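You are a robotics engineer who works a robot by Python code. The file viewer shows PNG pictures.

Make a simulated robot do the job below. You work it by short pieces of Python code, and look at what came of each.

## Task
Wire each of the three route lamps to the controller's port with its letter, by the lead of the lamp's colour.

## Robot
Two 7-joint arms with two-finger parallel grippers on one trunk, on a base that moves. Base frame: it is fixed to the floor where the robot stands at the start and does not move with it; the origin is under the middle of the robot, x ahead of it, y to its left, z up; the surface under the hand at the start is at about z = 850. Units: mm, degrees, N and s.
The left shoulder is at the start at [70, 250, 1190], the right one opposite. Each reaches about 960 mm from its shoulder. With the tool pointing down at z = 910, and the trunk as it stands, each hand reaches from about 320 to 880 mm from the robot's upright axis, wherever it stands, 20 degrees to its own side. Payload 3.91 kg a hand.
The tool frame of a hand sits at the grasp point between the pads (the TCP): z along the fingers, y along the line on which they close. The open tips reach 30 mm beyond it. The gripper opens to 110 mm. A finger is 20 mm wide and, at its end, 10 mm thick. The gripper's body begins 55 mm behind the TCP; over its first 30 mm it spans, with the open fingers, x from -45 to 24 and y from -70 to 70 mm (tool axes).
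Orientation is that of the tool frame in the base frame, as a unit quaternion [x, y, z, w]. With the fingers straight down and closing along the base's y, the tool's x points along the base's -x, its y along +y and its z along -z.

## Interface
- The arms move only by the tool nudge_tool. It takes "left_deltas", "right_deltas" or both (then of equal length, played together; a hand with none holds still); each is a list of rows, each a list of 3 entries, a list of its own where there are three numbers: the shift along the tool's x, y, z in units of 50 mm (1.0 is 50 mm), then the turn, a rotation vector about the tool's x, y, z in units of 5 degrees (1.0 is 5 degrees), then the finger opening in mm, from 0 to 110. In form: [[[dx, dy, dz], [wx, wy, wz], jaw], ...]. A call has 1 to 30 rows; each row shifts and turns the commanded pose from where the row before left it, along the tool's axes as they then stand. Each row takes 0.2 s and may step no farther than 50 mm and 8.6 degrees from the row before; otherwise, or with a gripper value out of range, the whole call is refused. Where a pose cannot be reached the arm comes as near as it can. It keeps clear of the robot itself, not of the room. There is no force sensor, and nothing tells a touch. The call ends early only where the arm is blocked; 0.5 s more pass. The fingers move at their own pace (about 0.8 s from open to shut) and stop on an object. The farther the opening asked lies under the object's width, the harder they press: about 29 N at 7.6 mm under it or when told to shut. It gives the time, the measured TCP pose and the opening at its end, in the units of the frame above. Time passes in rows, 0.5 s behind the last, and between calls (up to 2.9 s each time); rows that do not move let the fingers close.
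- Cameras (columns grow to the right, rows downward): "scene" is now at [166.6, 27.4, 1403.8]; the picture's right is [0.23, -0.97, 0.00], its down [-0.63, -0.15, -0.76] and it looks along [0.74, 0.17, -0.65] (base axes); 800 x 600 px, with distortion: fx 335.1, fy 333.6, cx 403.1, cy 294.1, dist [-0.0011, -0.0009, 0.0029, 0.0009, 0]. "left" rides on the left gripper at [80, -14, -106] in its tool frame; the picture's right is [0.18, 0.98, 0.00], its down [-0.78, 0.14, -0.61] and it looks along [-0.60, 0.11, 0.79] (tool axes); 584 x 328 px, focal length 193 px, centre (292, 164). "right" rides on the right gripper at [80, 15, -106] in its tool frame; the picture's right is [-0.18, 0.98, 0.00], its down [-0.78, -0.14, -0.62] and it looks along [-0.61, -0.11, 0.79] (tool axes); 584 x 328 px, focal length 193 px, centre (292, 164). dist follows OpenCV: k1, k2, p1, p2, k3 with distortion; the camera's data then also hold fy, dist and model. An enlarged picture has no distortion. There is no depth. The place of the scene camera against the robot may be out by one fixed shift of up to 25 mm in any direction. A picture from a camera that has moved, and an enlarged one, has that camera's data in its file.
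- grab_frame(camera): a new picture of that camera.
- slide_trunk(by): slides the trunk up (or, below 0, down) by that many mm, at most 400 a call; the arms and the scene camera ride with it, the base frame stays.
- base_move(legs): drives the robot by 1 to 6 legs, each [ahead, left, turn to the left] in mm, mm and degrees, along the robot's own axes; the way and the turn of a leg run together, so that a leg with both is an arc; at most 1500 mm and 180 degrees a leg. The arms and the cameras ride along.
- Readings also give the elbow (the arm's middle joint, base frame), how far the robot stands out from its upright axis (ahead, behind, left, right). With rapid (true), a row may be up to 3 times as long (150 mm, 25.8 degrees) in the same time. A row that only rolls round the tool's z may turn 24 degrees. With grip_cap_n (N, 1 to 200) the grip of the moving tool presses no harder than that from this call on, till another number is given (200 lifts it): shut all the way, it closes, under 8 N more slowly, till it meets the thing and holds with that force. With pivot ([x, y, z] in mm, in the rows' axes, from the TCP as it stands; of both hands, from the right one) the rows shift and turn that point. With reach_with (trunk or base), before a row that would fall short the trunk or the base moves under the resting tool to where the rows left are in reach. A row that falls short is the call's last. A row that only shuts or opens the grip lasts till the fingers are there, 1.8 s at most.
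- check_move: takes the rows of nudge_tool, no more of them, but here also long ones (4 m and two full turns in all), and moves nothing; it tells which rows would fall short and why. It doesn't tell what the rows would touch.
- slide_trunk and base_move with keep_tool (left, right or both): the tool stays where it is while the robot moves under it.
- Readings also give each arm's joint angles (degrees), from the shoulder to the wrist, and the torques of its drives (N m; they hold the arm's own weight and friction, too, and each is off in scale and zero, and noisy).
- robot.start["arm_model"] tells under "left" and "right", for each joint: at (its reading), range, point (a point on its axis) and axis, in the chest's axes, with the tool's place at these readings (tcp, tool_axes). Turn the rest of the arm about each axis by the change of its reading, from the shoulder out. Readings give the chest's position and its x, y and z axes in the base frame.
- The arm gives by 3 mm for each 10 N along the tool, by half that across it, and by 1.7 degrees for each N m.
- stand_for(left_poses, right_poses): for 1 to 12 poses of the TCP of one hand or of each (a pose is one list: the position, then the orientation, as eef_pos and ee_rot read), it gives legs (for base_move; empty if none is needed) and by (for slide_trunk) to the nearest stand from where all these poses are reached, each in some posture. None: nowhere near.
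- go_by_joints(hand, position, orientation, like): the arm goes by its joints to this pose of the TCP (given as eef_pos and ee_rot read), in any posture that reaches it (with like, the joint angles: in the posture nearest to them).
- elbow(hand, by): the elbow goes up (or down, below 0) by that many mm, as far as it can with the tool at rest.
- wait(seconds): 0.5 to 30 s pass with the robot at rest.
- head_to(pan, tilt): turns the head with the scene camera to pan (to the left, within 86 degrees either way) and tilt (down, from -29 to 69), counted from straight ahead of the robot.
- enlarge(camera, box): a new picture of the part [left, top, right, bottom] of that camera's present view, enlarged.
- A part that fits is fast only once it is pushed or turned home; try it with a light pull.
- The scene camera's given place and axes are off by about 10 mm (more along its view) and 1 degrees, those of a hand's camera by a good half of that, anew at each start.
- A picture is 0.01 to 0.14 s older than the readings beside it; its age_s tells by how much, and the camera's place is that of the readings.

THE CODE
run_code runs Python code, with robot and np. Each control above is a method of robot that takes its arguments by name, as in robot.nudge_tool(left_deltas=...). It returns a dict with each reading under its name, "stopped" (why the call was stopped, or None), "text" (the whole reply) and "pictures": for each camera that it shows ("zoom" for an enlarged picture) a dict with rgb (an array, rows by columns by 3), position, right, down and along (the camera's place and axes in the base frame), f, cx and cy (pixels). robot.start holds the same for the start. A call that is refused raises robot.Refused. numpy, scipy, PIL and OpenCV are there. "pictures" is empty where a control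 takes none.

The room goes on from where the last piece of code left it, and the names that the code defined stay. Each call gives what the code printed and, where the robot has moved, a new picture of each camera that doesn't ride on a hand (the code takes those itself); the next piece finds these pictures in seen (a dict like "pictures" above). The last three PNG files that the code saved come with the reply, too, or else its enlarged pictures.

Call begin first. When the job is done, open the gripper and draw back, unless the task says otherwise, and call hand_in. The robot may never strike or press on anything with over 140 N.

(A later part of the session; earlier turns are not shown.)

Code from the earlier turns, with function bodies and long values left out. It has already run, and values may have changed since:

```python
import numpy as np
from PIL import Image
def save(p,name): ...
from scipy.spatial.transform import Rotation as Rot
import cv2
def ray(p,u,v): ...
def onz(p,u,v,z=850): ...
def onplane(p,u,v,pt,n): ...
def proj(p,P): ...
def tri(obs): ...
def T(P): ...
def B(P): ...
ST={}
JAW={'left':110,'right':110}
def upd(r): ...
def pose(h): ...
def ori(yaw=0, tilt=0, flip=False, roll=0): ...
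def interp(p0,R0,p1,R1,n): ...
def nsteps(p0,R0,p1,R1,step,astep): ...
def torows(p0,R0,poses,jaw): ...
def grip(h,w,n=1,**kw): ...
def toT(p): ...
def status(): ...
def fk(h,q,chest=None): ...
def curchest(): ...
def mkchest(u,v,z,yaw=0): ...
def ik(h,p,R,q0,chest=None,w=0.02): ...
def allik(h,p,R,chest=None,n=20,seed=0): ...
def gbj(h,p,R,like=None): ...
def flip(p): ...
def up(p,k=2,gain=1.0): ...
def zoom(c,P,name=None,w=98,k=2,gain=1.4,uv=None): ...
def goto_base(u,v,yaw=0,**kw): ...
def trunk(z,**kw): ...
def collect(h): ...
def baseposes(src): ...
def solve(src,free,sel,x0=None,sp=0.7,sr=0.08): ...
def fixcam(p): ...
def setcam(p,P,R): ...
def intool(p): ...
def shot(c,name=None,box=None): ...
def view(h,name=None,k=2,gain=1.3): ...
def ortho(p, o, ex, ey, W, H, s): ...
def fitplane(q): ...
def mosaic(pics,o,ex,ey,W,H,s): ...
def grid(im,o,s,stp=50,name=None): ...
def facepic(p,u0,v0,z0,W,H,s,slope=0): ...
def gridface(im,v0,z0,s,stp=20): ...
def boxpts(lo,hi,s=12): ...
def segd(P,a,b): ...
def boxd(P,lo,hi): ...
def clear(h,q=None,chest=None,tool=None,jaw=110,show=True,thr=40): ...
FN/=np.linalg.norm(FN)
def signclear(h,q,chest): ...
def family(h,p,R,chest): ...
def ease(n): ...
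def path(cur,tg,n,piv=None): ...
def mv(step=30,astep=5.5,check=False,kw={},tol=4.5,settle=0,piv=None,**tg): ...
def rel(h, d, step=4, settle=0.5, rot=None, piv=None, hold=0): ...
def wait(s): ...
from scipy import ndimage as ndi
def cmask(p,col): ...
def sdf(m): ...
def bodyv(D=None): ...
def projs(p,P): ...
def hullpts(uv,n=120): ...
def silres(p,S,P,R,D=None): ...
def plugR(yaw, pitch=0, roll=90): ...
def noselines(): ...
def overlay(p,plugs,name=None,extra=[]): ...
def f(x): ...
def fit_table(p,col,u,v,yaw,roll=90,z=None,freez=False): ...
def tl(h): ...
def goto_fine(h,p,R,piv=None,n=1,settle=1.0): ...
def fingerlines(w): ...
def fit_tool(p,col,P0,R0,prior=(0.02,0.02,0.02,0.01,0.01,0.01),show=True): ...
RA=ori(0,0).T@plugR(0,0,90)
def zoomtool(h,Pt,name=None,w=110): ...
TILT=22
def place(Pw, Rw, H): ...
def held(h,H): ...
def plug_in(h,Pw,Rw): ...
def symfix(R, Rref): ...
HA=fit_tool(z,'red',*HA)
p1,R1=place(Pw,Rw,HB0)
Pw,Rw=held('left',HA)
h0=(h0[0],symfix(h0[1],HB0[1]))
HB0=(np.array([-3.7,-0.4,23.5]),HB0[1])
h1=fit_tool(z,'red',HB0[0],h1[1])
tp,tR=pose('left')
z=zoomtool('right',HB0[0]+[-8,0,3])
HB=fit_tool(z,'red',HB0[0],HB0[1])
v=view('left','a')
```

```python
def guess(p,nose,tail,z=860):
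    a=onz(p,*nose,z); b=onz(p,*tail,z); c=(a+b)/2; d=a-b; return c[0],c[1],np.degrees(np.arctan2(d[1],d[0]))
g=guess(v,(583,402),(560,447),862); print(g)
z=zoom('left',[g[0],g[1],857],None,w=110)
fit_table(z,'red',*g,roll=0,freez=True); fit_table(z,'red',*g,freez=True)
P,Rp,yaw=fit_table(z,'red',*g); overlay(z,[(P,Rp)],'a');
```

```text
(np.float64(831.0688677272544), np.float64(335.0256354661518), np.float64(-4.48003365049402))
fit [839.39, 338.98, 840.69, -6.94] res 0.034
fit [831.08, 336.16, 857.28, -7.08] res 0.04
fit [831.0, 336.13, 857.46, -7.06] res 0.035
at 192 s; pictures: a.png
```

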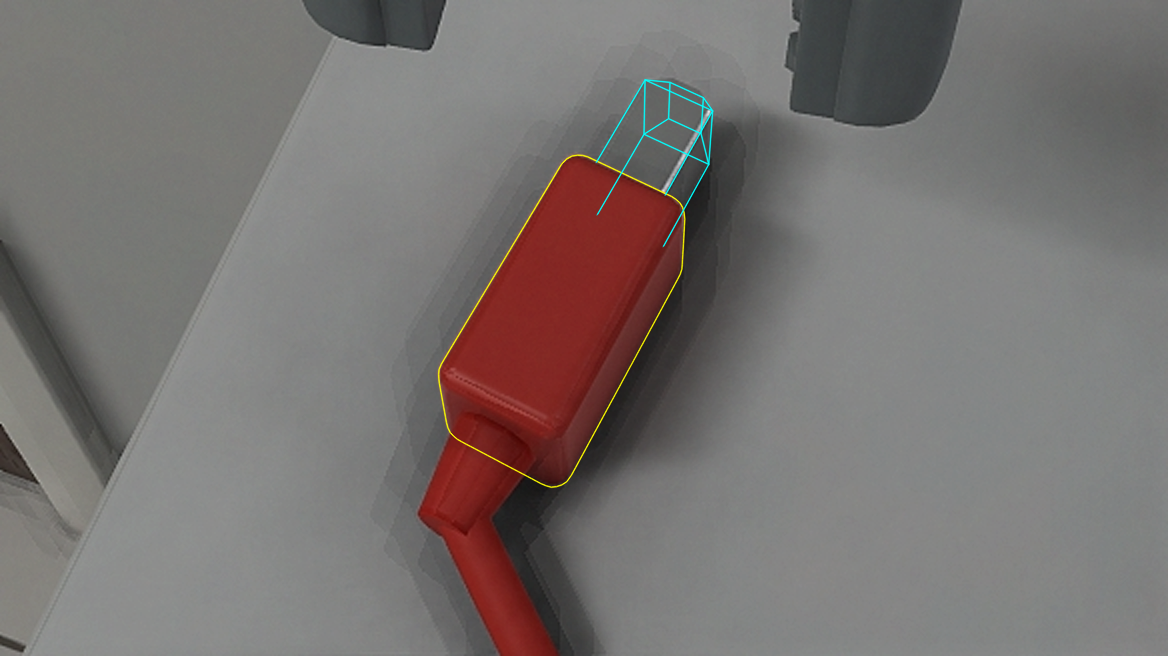

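```python
def nose_pick(h,col,P,yaw,name='a',lift=40,flipped=False):
    a=plugR(yaw)[:,0]; tgt=P+a*26; tgt[2]=882; R=ori(yaw,0,flip=flipped)
    mv(**{h:(tgt+[0,0,25],R)},step=15,settle=0.5)
    goto_fine(h,tgt+[0,0,6],R)
    z=zoomtool(h,R.T@(P-tgt-[0,0,6])); P2,Rp2,y2=fit_table(z,col,P[0],P[1],yaw,freez=True)
    tp,tR=z['tool']; pt=tR.T@(P2-tp); print('plug in tool',pt)
    want=np.array([25.8,-0.2,24.3])
    assert np.linalg.norm(pt-want-[0,0,6])<5
    rel(h,tR@(pt-want),settle=0.5)
    grip(h,14); print('width',grip(h,0,2))
    rel(h,[0,0,lift],step=8,settle=0.8)
    z=zoomtool(h,[22,0,24]); H=fit_tool(z,col,want,RA); overlay(intool(z),[H],name); return H
HA=nose_pick('left','red',P,yaw); status()
```

```text
at [857.7 332.8 886.8] err [ 0.9 -0.2 -1.2] [-0.2, -0.2, -0.12]
fit [831.64, 335.92, 857.89, -7.16] res 0.023
plug in tool [26.4 -0.  28.8]
width 7.0
in tool [25.61, -0.38, 25.39] drot [-1.1, -0.4, -0.7] res 0.024
left [857.1 332.6 923. ] z [-0.0, -0.01, -1.0] x [-0.99, 0.13, 0.0] w 7.0 elbow [ 549.5  474.4 1274. ] q [82.9, 27.6, -113.5, 57.3, 99.7, -63.8, 22.1]
right [ 787.7  139.8 1059.6] z [0.38, 0.0, -0.93] x [-0.93, 0.0, -0.38] w 14.8 elbow [ 583.8 -201.5 1331.3] q [91.1, 4.1, -105.2, 78.2, 71.5, -69.8, 79.9]
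base [118.2  62.7] -0.5 chest [ 123.5   66.1 1327.5] t 200.6
at 201 s; pictures: scene, a.png
```

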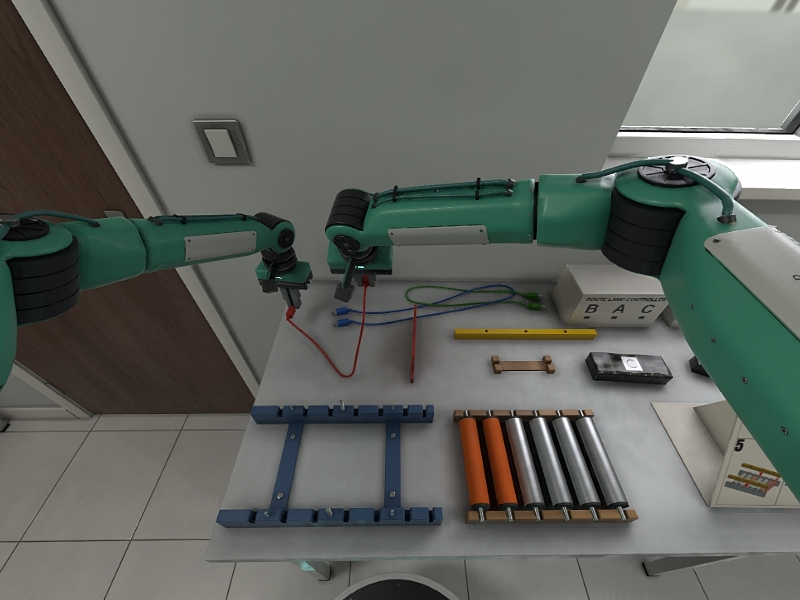

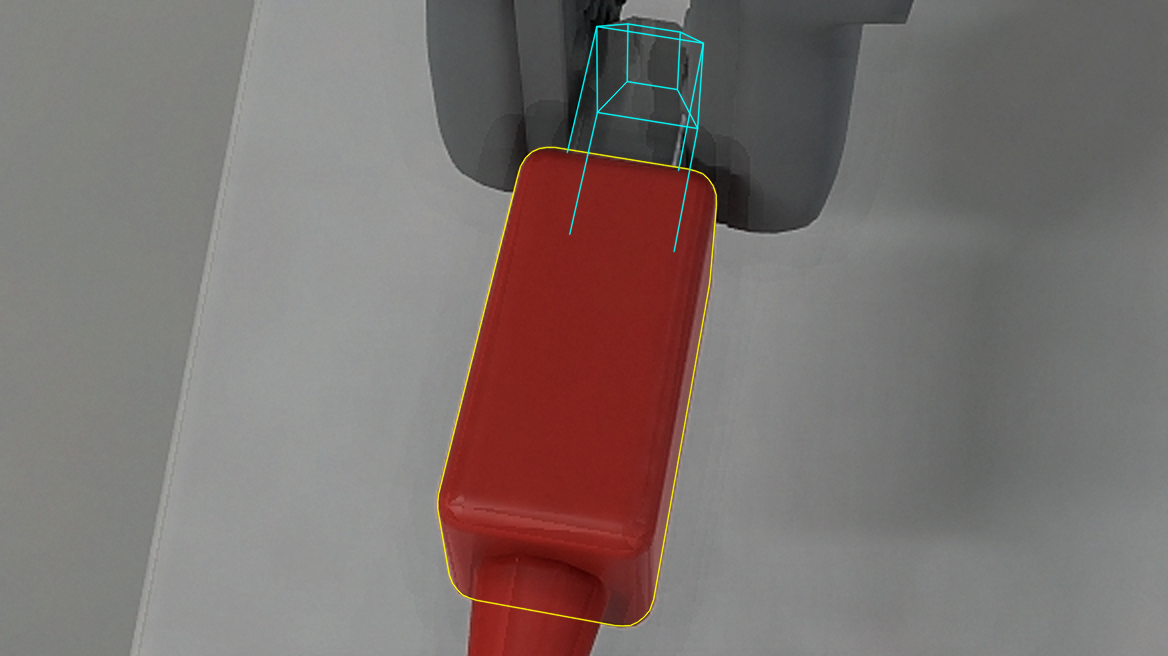

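```python
mv(left=([830,340,1120],ori(0,0)),right=([790,130,1130],ori(0,TILT)),step=20)
trunk(1460)
mv(left=([780,180,1260],ori(0,0)),right=([740,-50,1260],ori(0,TILT)),step=20,settle=1); status()
view('left','a');
```

```text
left [ 779.   177.2 1260. ] z [-0.0, 0.0, -1.0] x [-1.0, -0.0, 0.0] w 7.0 elbow [ 554.2  462.7 1541.4] q [103.0, 25.2, -111.5, 84.2, 103.5, -75.8, 55.9]
right [ 738.8  -52.9 1262.2] z [0.37, 0.0, -0.93] x [-0.93, -0.0, -0.37] w 14.8 elbow [ 524.7 -388.3 1507.9] q [98.4, 32.8, -103.9, 106.1, 72.1, -73.2, 76.7]
base [118.2  62.7] -0.5 chest [ 123.5   63.5 1462.9] t 209.9
at 210 s; pictures: scene, a.png
```

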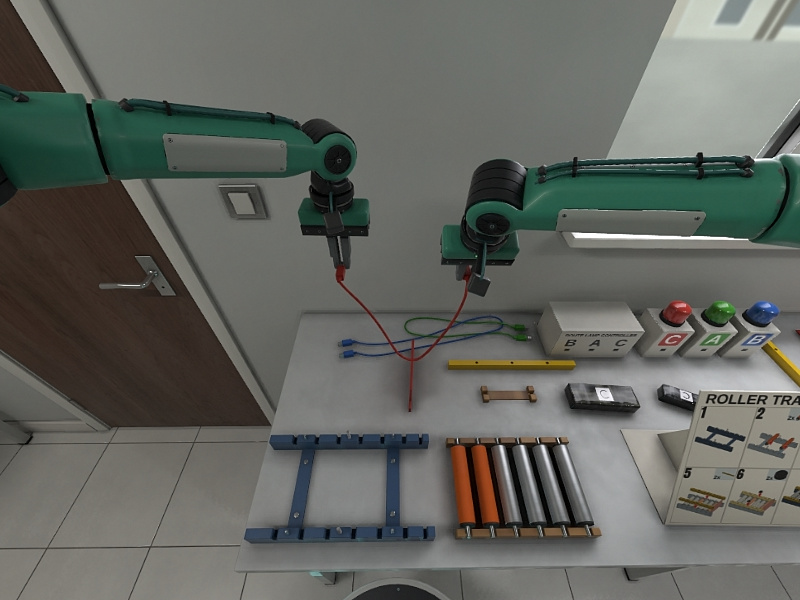

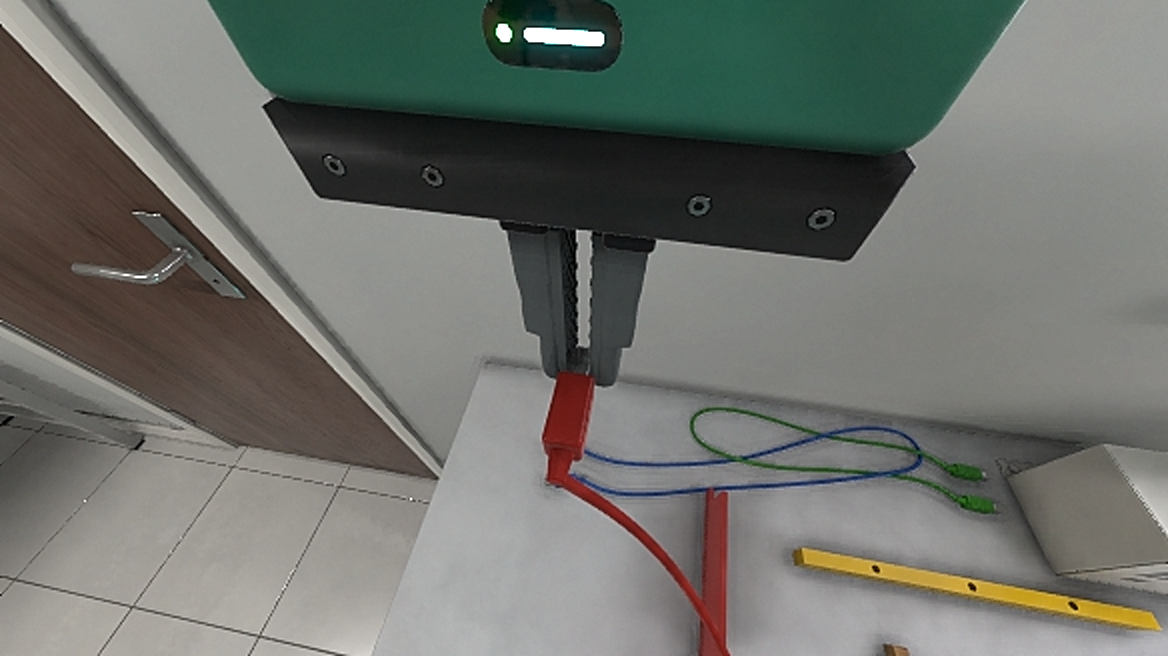

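```python
mv(left=([745,180,1270],ori(0,0)),right=([710,-50,1270],ori(0,TILT)),step=20)
goto_base(185,-470); wait(1); status(); clear('left'); clear('right')
```

```text
left [ 810.7 -345.2 1269.7] z [0.0, 0.0, -1.0] x [-1.0, -0.01, -0.0] w 7.0 elbow [ 605.7  -44.8 1555.6] q [106.1, 28.1, -112.5, 92.2, 103.6, -75.0, 60.3]
right [ 778.3 -573.5 1269.6] z [0.38, 0.0, -0.93] x [-0.93, -0.01, -0.38] w 14.8 elbow [ 593.1 -920.5 1513.1] q [100.0, 33.5, -104.0, 111.3, 72.4, -74.8, 80.7]
base [ 186.7 -469.4] 0.2 chest [ 191.4 -467.9 1460.1] t 216.2
left clear {}
right clear {}
at 216 s; pictures: scene
```

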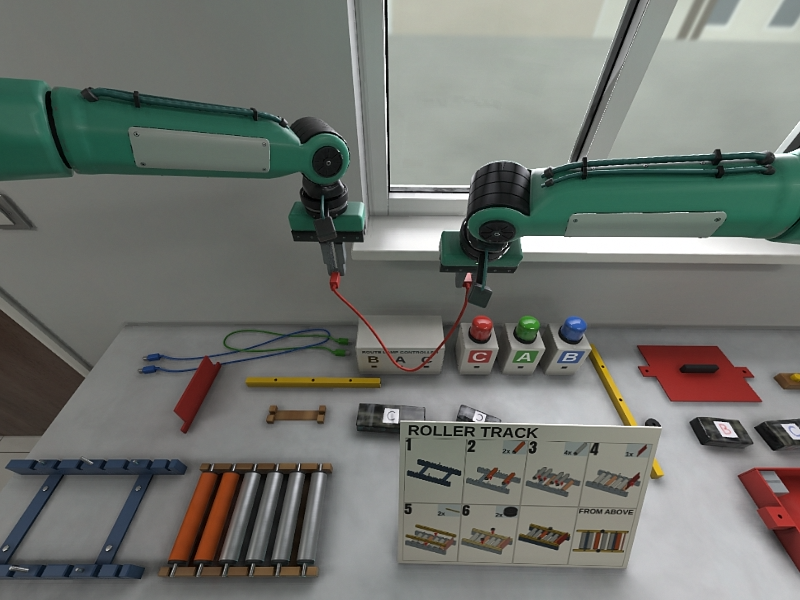

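```python
FY=1.3
PORT={'cB':-391,'cA':-459.0,'cC':-527.2,'lC':-659,'lA':-774,'lB':-888}
def portpos(k): v=PORT[k]; return np.array([838+0.0229*(-330-v),v,890.3])
def predict(h,p,R):
    q,e=ik(h,np.array(p,float),R,ST[h+'_joint angles']); return clear(h,q,jaw=ST[h+'_width'],show=False)
RI=plugR(FY,0,0); AX=RI[:,0]
pre,Rpre=place(portpos('lC')-AX*(27+16),RI,HB0); print(pre)
mv(left=([800,-420,1180],ori(0,0)),right=([pre[0],pre[1],1150],Rpre),step=20); clear('right',jaw=16); clear('left',jaw=8)
print(predict('right',[pre[0],pre[1],1050],Rpre),predict('right',pre,Rpre))
mv(left=([800,-420,1110],ori(0,0)),right=([pre[0],pre[1],1050],Rpre),step=20); clear('right',jaw=16); clear('left',jaw=8)
print(predict('right',pre,Rpre)); status()
```

```text
[ 790.3 -659.9  910.7]
right clear {}
left clear {}
{} {'sign-fore': 33, 'ctrl-body': 37, 'lamps-body': 33, 'lamps-fing': 34, 'blk-fing': 37}
right clear {}
left clear {}
{'sign-fore': 34, 'ctrl-body': 37, 'lamps-body': 33, 'lamps-fing': 34, 'blk-fing': 37}
left [ 801.7 -421.5 1108.6] z [0.01, -0.0, -1.0] x [-1.0, 0.01, -0.01] w 7.0 elbow [ 642.7 -121.2 1460. ] q [91.3, 16.5, -116.2, 84.5, 93.4, -63.9, 66.8]
right [ 789.7 -659.3 1050.7] z [0.37, 0.02, -0.93] x [-0.93, -0.02, -0.37] w 14.8 elbow [ 568.7 -956.3 1398.5] q [80.2, 39.4, -112.8, 101.9, 51.2, -56.5, 78.2]
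base [ 186.7 -469.4] 0.2 chest [ 192.  -469.3 1462. ] t 220.6
at 221 s; pictures: scene
```

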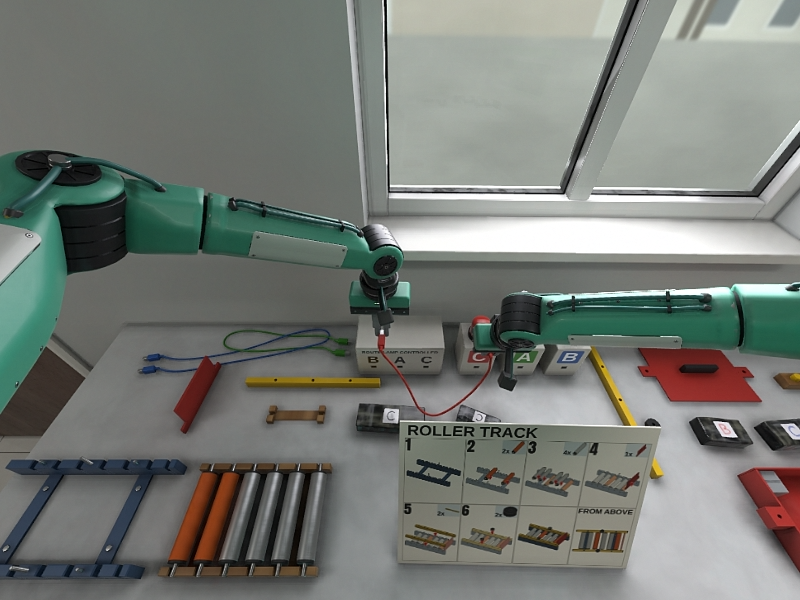

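```python
def findport(p,P0,show=None):
    s=12; o=P0+np.array([-FN[1],FN[0],0])*14+[0,0,11]; ex=np.array([FN[1],-FN[0],0]); ey=np.array([0,0,-1.])
    im=ortho(p,o,ex,ey,28*s,22*s,s); g=cv2.GaussianBlur(im.astype(np.float32).mean(2),(0,0),1.0)
    c=np.median(g[9*s:11*s,11*s:17*s]); bg=np.median(g[1*s:3*s,9*s:19*s])
    m=g<c+(bg-c)*0.42; lab,n=ndi.label(m); m=lab==lab[10*s,14*s]
    ys,xs=np.where(m); 
    top=np.median([np.where(m[:,x])[0].min() for x in range(11*s,17*s)])-.5; bot=np.median([np.where(m[:,x])[0].max() for x in range(11*s,17*s)])+.5
    rr=range(int(top+1*s),int(top+4*s))
    le=np.median([np.where(m[y])[0].min() for y in rr])-.5; ri=np.median([np.where(m[y])[0].max() for y in rr])+.5
    C=o+ex*(le+ri)/2/s+ey*(top+bot)/2/s
    print('port',np.round(C,2).tolist(),'size',round((ri-le)/s,2),round((bot-top)/s,2))
    if show: Image.fromarray(im).save(show+'.png')
    return C,(ri-le)/s,(bot-top)/s
upd(robot.elbow(hand='right',by=25))
mv(left=([800,-430,1060],ori(0,0)),right=([pre[0],pre[1],975],Rpre),step=15,settle=1); clear('right',jaw=16)
z1=zoom('right',portpos('lC'),'a',w=98); C1=findport(z1,portpos('lC'))
print(predict('right',pre,Rpre)); view('right','b'); status()
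```

```text
right clear {'lamps-fing': 35}
port [845.62, -662.58, 893.05] size 9.08 15.08
{'sign-fore': 40, 'ctrl-body': 37, 'lamps-body': 33, 'lamps-fing': 34, 'blk-fing': 37}
left [ 800.4 -428.5 1059.8] z [-0.0, -0.0, -1.0] x [-1.0, 0.0, 0.0] w 7.0 elbow [ 647.5 -135.4 1424.4] q [86.0, 14.2, -117.0, 79.8, 91.1, -61.6, 66.1]
right [ 790.9 -658.5  976.7] z [0.38, 0.01, -0.93] x [-0.93, -0.03, -0.38] w 14.8 elbow [ 582.6 -928.5 1375.9] q [76.8, 34.1, -119.9, 93.7, 45.9, -48.6, 83.8]
base [ 186.7 -469.4] 0.2 chest [ 191.8 -468.7 1460.5] t 224.6
at 225 s; pictures: scene, a.png, b.png
```

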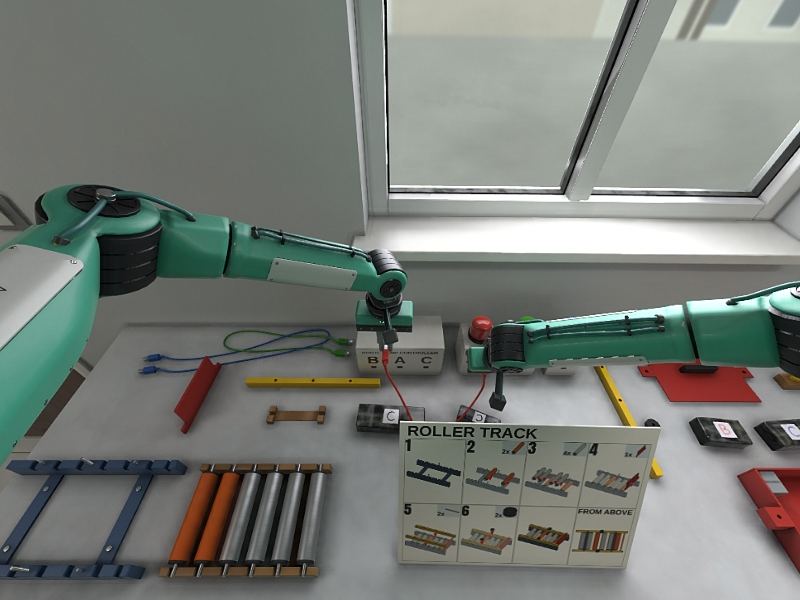

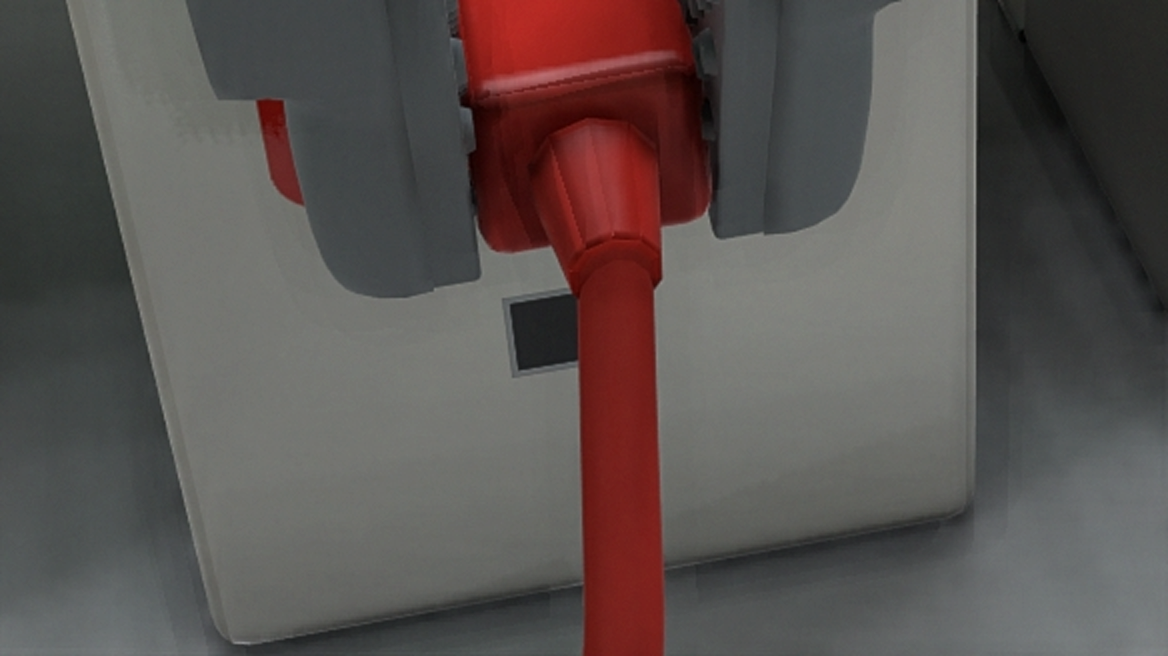

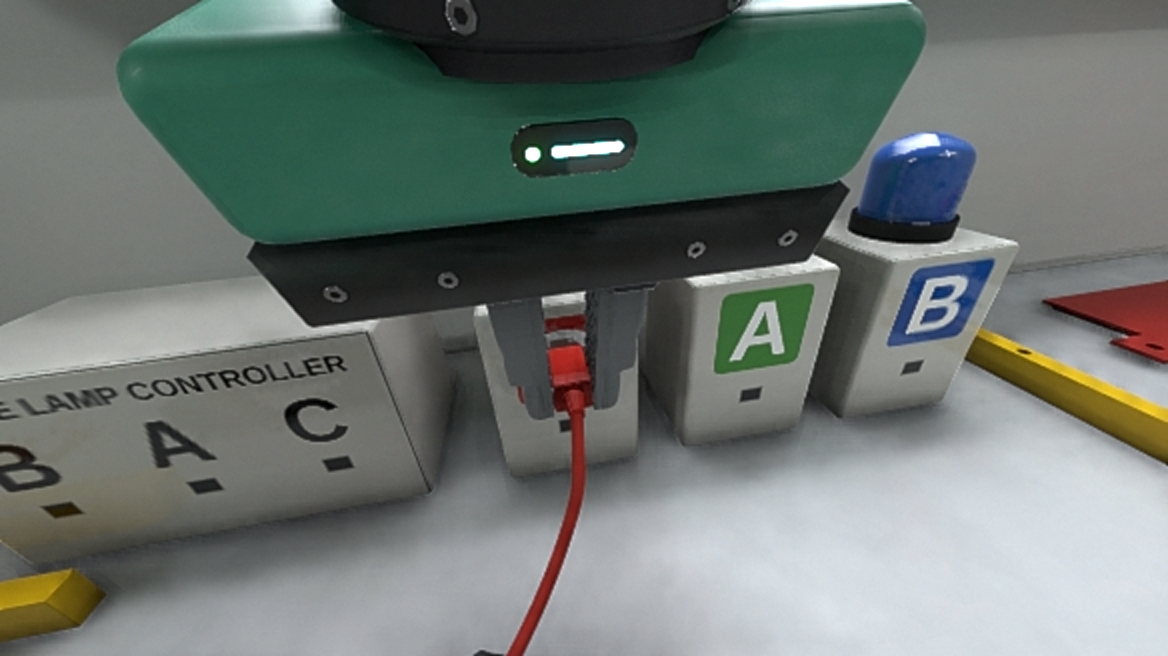

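```python
for k in('cC','lA','lB'):
    zz=zoom('right',portpos(k),None,w=98); print(k,portpos(k)); findport(zz,portpos(k))
mv(left=([800,-440,1020],ori(0,0)),right=(pre,Rpre),step=12,settle=1.5); clear('right',jaw=16)
z=zoomtool('right',HB0[0]+[-14,0,3]); HB=fit_tool(z,'red',HB0[0],HB0[1])
C=findport(z,portpos('lC'))
def portrect(C):
    ex=np.array([FN[1],-FN[0],0]); return [C+ex*a+np.array([0,0,b]) for a,b in((-6.5,4.5),(6.5,4.5),(6.5,-4.5),(-6.5,-4.5),(-6.5,4.5))]
tp,tR=z['tool']; overlay(z,[(tp+tR@HB[0],tR@HB[1])],'a',[portrect(C)]); save(z,'b.png')
print('plug',tp+tR@HB[0],Rot.from_matrix(tR@HB[1]).as_euler('ZYX',degrees=True))
```

```text
cC [ 842.5 -527.2  890.3]
port [842.49, -526.08, 889.4] size 13.17 9.12
lA [ 848.2 -774.   890.3]
port [848.15, -773.42, 889.97] size 13.08 9.08
lB [ 850.8 -888.   890.3]
port [850.78, -887.88, 890.22] size 13.0 9.08
right clear {'sign-fore': 38, 'ctrl-body': 40, 'lamps-body': 37, 'lamps-fing': 37, 'blk-fing': 35}
in tool [-4.27, -0.62, 23.64] drot [-0.1, -1.6, 0.9] res 0.211
port [845.55, -659.79, 890.88] size 13.33 9.08
Traceback (most recent call last):
  File "code54", line 9, in <module>
    tp,tR=z['tool']; overlay(z,[(tp+tR@HB[0],tR@HB[1])],'a',[portrect(C)]); save(z,'b.png')
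                                                             ~~~~~~~~^^^
  File "code54", line 8, in portrect
    ex=np.array([FN[1],-FN[0],0]); return [C+ex*a+np.array([0,0,b]) for a,b in((-6.5,4.5),(6.5,4.5),(6.5,-4.5),(-6.5,-4.5),(-6.5,4.5))]
                                           ~^~~~~
ValueError: setting an array element with a sequence. The requested array has an inhomogeneous shape after 1 dimensions. The detected shape was (3,) + inhomogeneous part.
at 228 s; pictures: scene, 345_zoom.png, 347_zoom.png, 352_zoom.png
```

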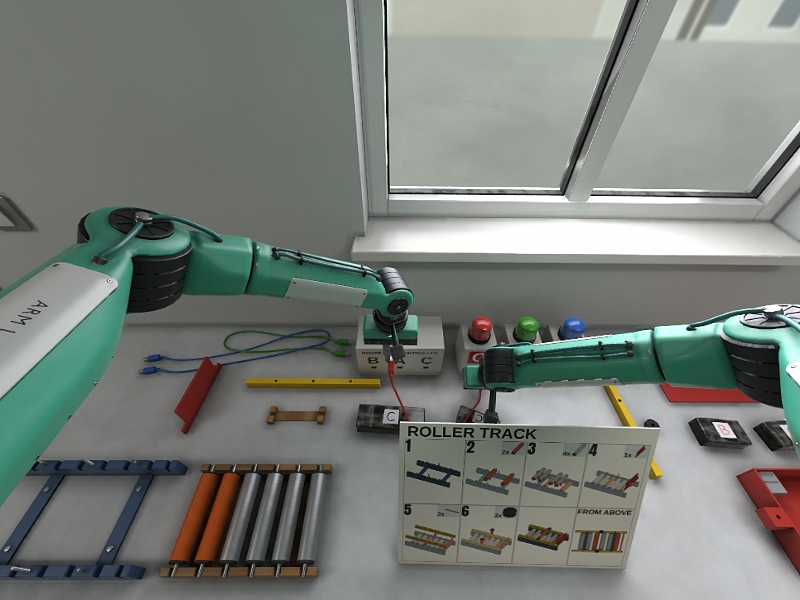

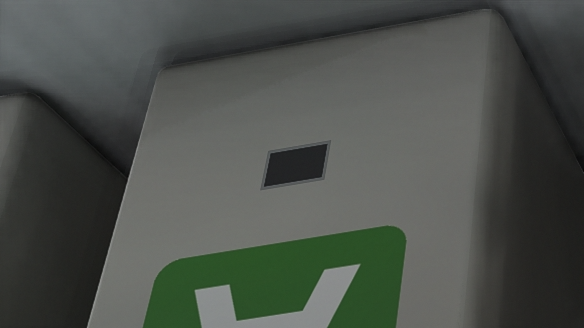

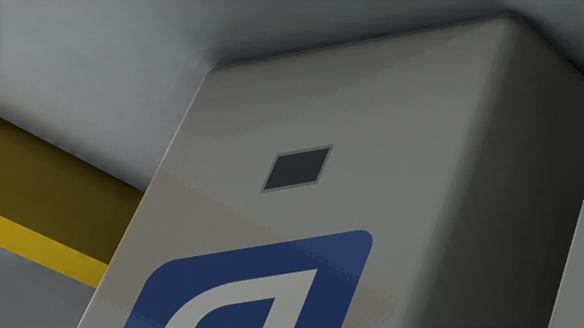

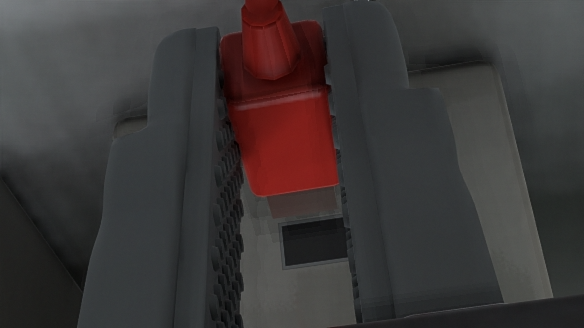

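```python
def findport(p,P0,show=None,side=None):
    s=12; o=P0+np.array([-FN[1],FN[0],0])*14+[0,0,11]; ex=np.array([FN[1],-FN[0],0]); ey=np.array([0,0,-1.])
    im=ortho(p,o,ex,ey,28*s,22*s,s); g=cv2.GaussianBlur(im.astype(np.float32).mean(2),(0,0),1.0)
    c=np.median(g[8*s:10*s,13*s:17*s]); bg=np.median(g[1*s:3*s,12*s:19*s])
    m=g<c+(bg-c)*0.40; lab,n=ndi.label(m); m=lab==lab[9*s,15*s]
    top=np.median([np.where(m[:,x])[0].min() for x in range(12*s,18*s)])-.5; bot=np.median([np.where(m[:,x])[0].max() for x in range(12*s,18*s)])+.5
    rr=range(int(top+1*s),int(top+3.5*s))
    le=np.median([np.where(m[y])[0].min() for y in rr])-.5; ri=np.median([np.where(m[y])[0].max() for y in rr])+.5
    xc={None:(le+ri)/2/s,'r':ri/s-6.52,'l':le/s+6.52}[side]; yc=(top+bot)/2/s if side is None else top/s+4.52
    C=o+ex*xc+ey*yc
    print('port',np.round(C,2).tolist(),'size',round((ri-le)/s,2),round((bot-top)/s,2))
    return C
C=findport(z,portpos('lC'),side='r')
HBr=HB
tp,tR=z['tool']; overlay(z,[(tp+tR@HB[0],tR@HB[1])],'a',[portrect(C)]); save(z,'b.png')
Pw,Rw=tp+tR@HB[0],tR@HB[1]
print('plug',Pw,Rot.from_matrix(Rw).as_euler('ZYX',degrees=True),'tip-port',RI.T@(Pw+Rw[:,0]*27-C))
Pw,Rw=tp+tR@HB[0],tR@HB0[1]
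print('plug',Pw,Rot.from_matrix(Rw).as_euler('ZYX',degrees=True),'tip-port',RI.T@(Pw+Rw[:,0]*27-C))
```

```text
port [845.56, -659.94, 890.9] size 13.33 9.08
plug [ 803.4 -661.6  890.6] [ 0.2 -1.7  0.3] tip-port [-15.2  -1.2   0.5]
plug [ 803.4 -661.6  890.6] [ 1.  -0.1 -0.1] tip-port [-15.2  -0.8  -0.2]
at 228 s; pictures: a.png, b.png
```

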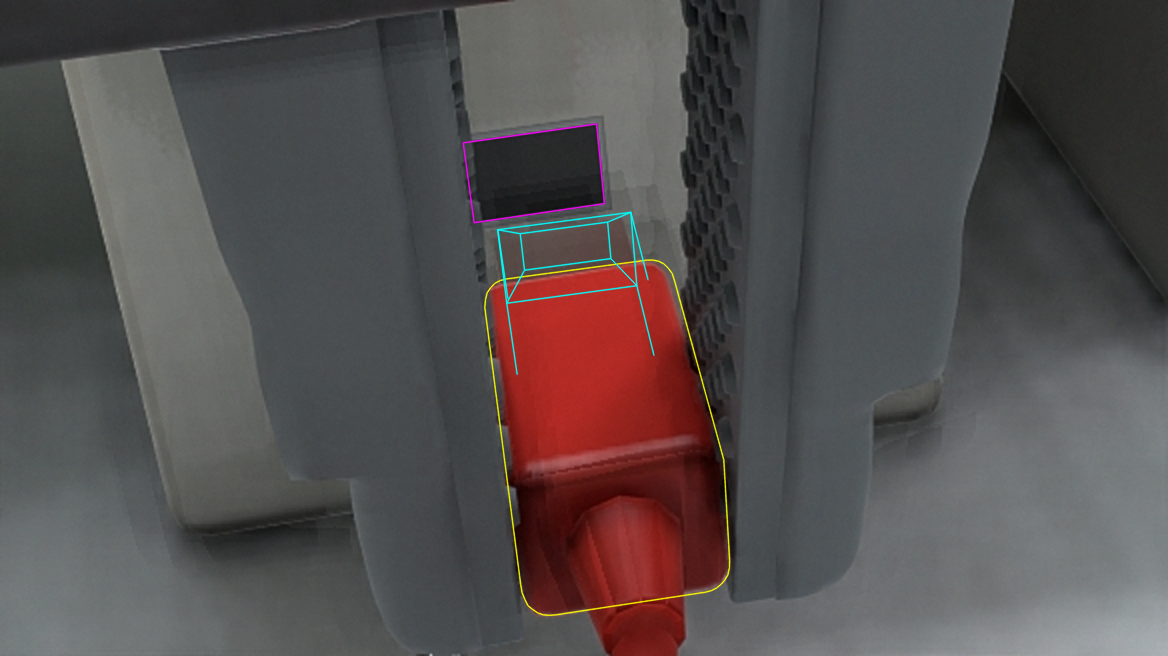

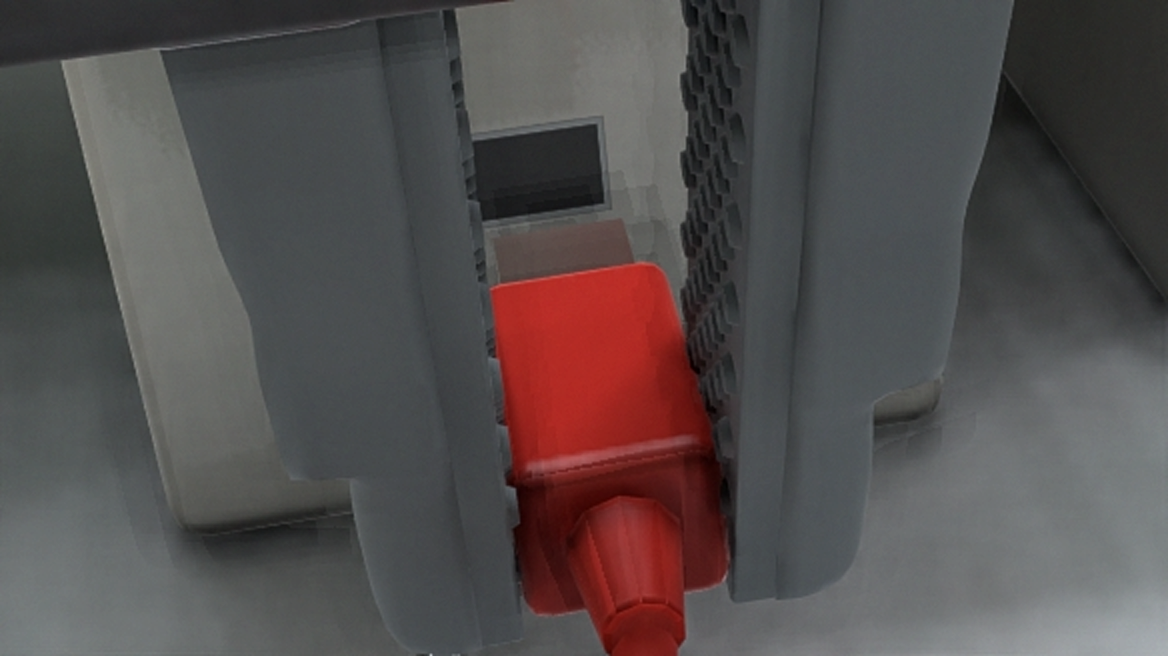

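```python
HB=(np.array([-4.1,-0.4,23.7]),HB0[1])
def look_port(k,name='a',side='r',h='right',C=None):
    z=zoomtool(h,HB[0]+[-14,0,3],w=98); tp,tR=z['tool']; Pw,Rw=tp+tR@HB[0],tR@HB[1]
    if C is None: C=findport(z,portpos(k),side=side)
    d=RI.T@(Pw+Rw[:,0]*27.1-C); print('tip-port',np.round(d,2).tolist(),'ypr',Rot.from_matrix(Rw).as_euler('ZYX',degrees=True),'w',ST[h+'_width'])
    if name: 
        im=overlay(z,[(Pw,Rw)],None,[portrect(C)]); Image.fromarray(np.hstack([z['rgb'][:,300:880],im[:,300:880]])).save(name+'.png')
    return d,C
d,C=look_port('lC',None)
rel('right',RI@(np.array([-2.5,0,0])-d),settle=1)
d,C=look_port('lC','a')
```

```text
port [845.56, -659.94, 890.9] size 13.42 9.08
tip-port [-15.25, -0.61, -0.33] ypr [ 1.  -0.1 -0.1] w 14.8
port [845.53, -658.86, 890.66] size 12.17 3.75
tip-port [-2.62, -0.79, -0.77] ypr [ 1.  -0.1 -0.1] w 14.8
at 230 s; pictures: scene, a.png
```

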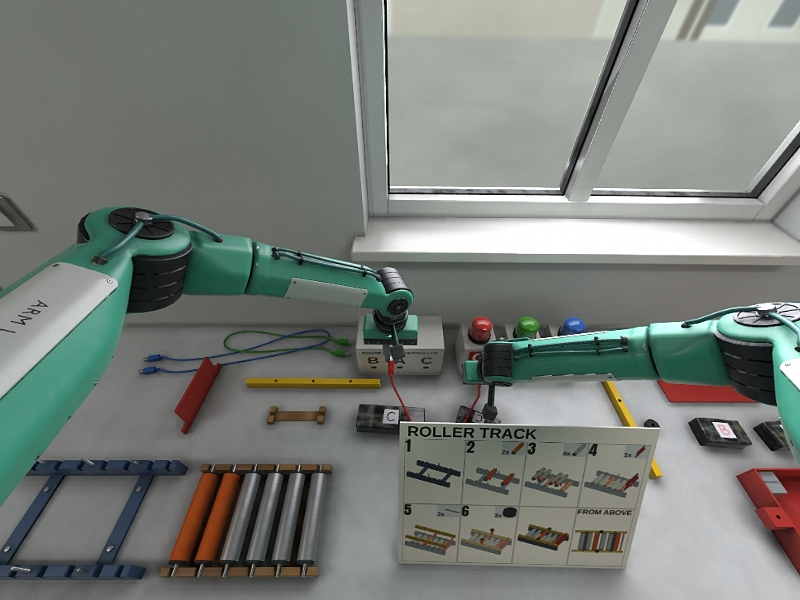

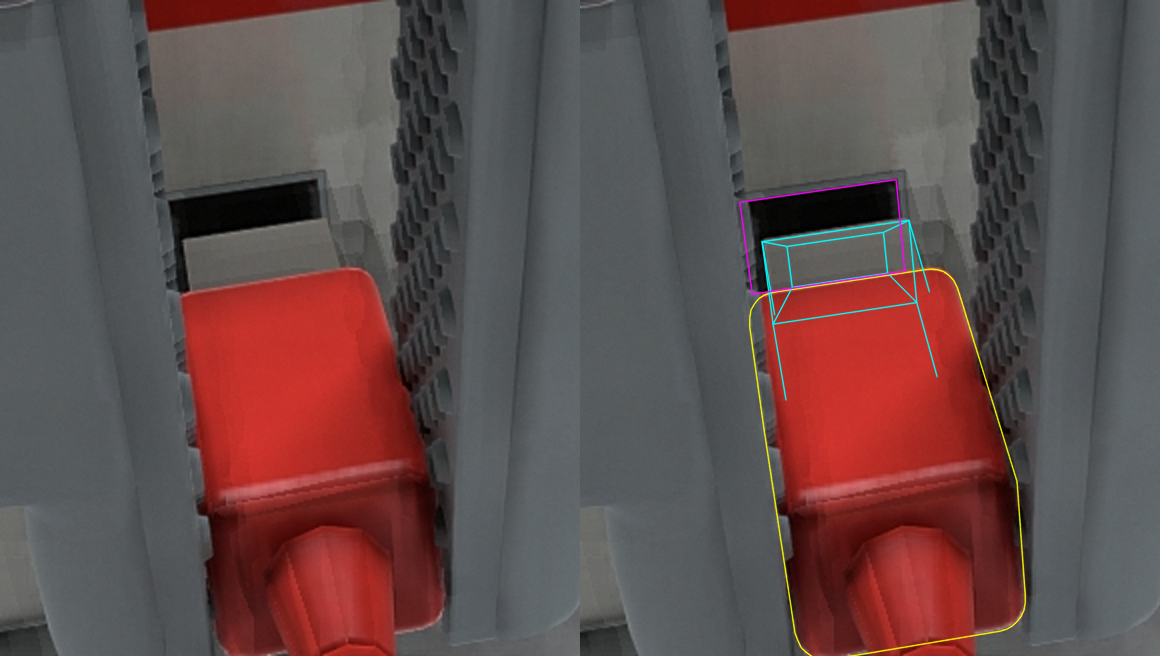

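```python
rel('right',RI@np.array([0,0.6,0.6]),settle=0.5)
d,C=look_port('lC',None)
rel('right',RI@np.array([8,0,0]),step=2,settle=0.7)
d,_=look_port('lC','a',C=C); print(ST['right_joint torques'])
```

```text
port [845.67, -664.77, 887.9] size 14.33 13.08
tip-port [-2.64, 5.02, 3.12] ypr [ 1.  -0.1 -0.1] w 14.8
tip-port [4.48, 6.03, 2.05] ypr [ 0.9  0.2 -0.1] w 14.8
[23.3, 2.27, 6.93, 1.65, -0.6, 0.25, 0.02]
at 233 s; pictures: scene, a.png
```

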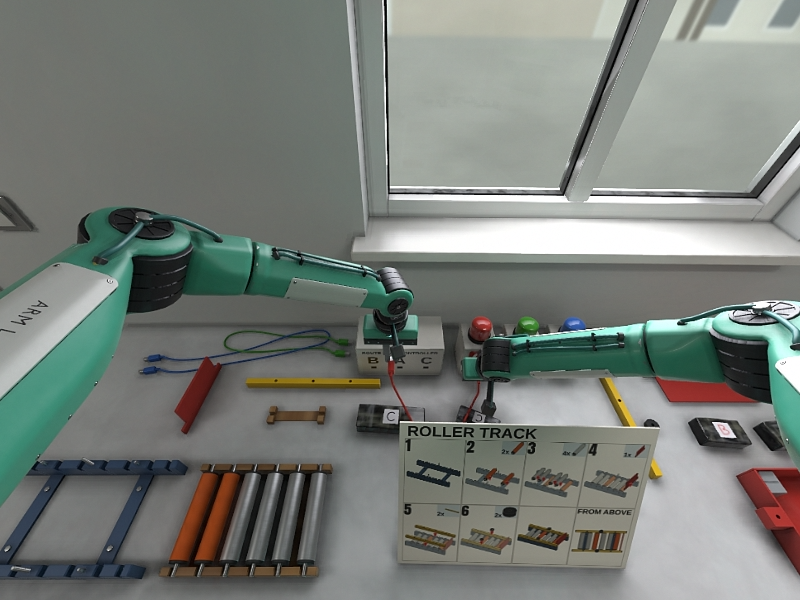

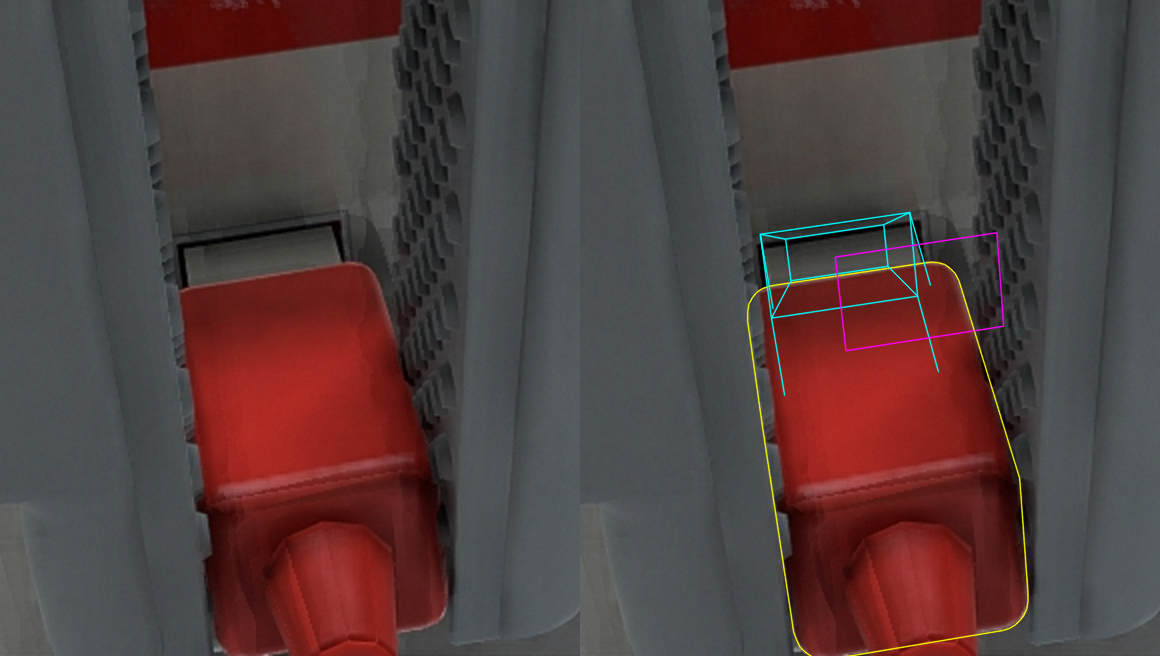

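```python
C=np.array([845.55,-659.3,890.6])
rel('right',RI@np.array([5,0,0]),step=1.5,settle=0.7); d,_=look_port('lC','a',C=C); print(ST['right_joint torques'])
rel('right',RI@np.array([5,0,0]),step=1.5,settle=0.7); d,_=look_port('lC','b',C=C); print(ST['right_joint torques'])
```

```text
tip-port [7.95, 1.14, -0.78] ypr [ 0.9  0.3 -0.2] w 14.8
[25.0, 2.4, 8.53, -0.94, -0.89, 0.47, -0.08]
tip-port [10.17, 0.82, -0.98] ypr [ 1.1  0.6 -0.1] w 14.8
[27.71, 2.38, 9.49, -3.22, -1.45, 0.47, -0.09]
at 237 s; pictures: scene, a.png, b.png
```

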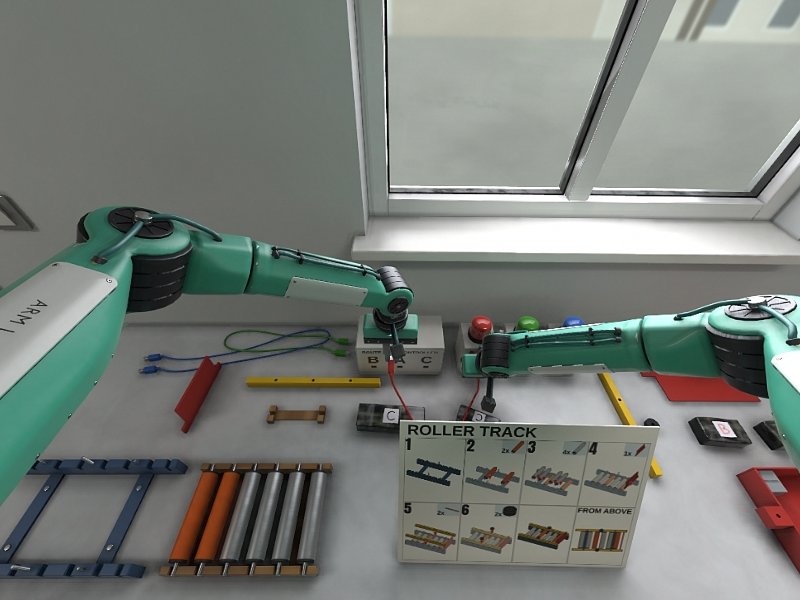

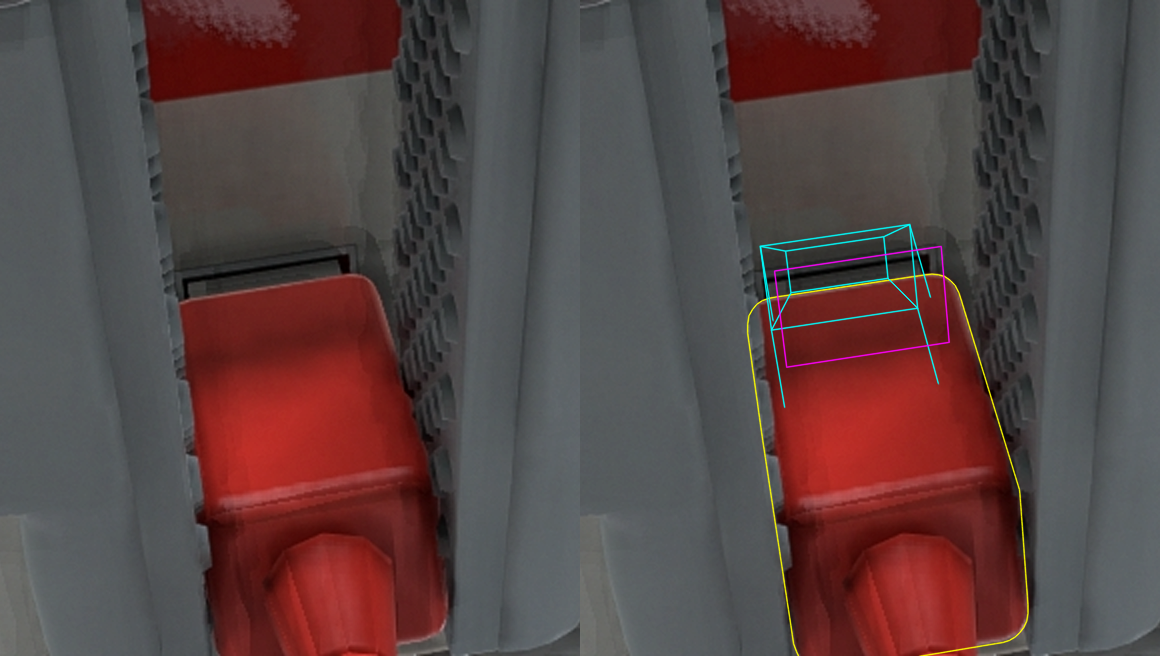

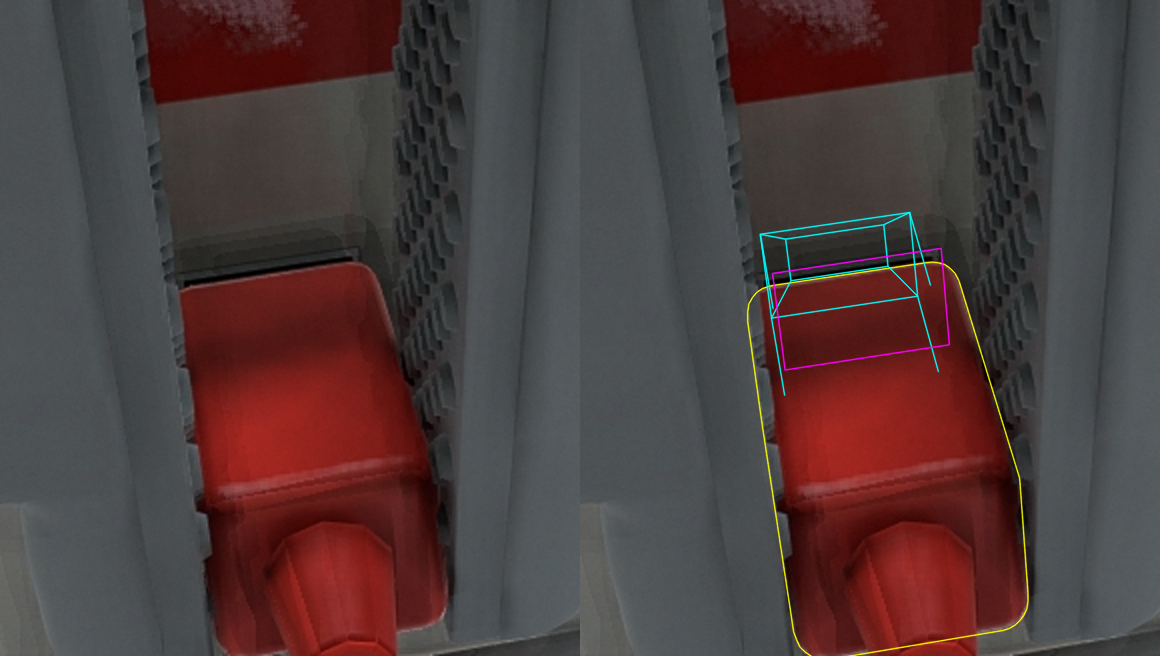

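```python
def jac(h):
    q=np.array(ST[h+'_joint angles']); p0,R0,_=fk(h,q); J=np.zeros((3,7)); off=np.array([0,0,23.])
    for i in range(7):
        d=np.zeros(7); d[i]=0.1; p,R,_=fk(h,q+d); J[:,i]=(p+R@off-p0-R0@off)/np.radians(0.1)/1000
    return J
print(np.round(jac('right'),2).tolist())
for i in range(2):
    rel('right',RI@np.array([3,0,0]),step=1.5,settle=0.7); d,_=look_port('lC','ab'[i],C=C); print(ST['right_joint torques'])
```

```text
[[0.57, 0.06, 0.29, -0.37, -0.13, 0.03, -0.0], [-0.0, -0.72, 0.31, 0.39, 0.02, 0.21, -0.0], [0.57, -0.02, 0.32, 0.02, -0.05, 0.01, -0.0]]
tip-port [14.2, -0.08, -1.05] ypr [ 0.9  0.5 -0.2] w 14.8
[27.27, 1.92, 9.33, -1.55, -1.19, 0.75, 0.0]
tip-port [14.44, 0.42, -0.63] ypr [ 1.   0.7 -0.2] w 14.8
[29.56, 1.44, 10.4, -3.63, -1.91, 1.09, -0.08]
at 239 s; pictures: scene, a.png, b.png
```

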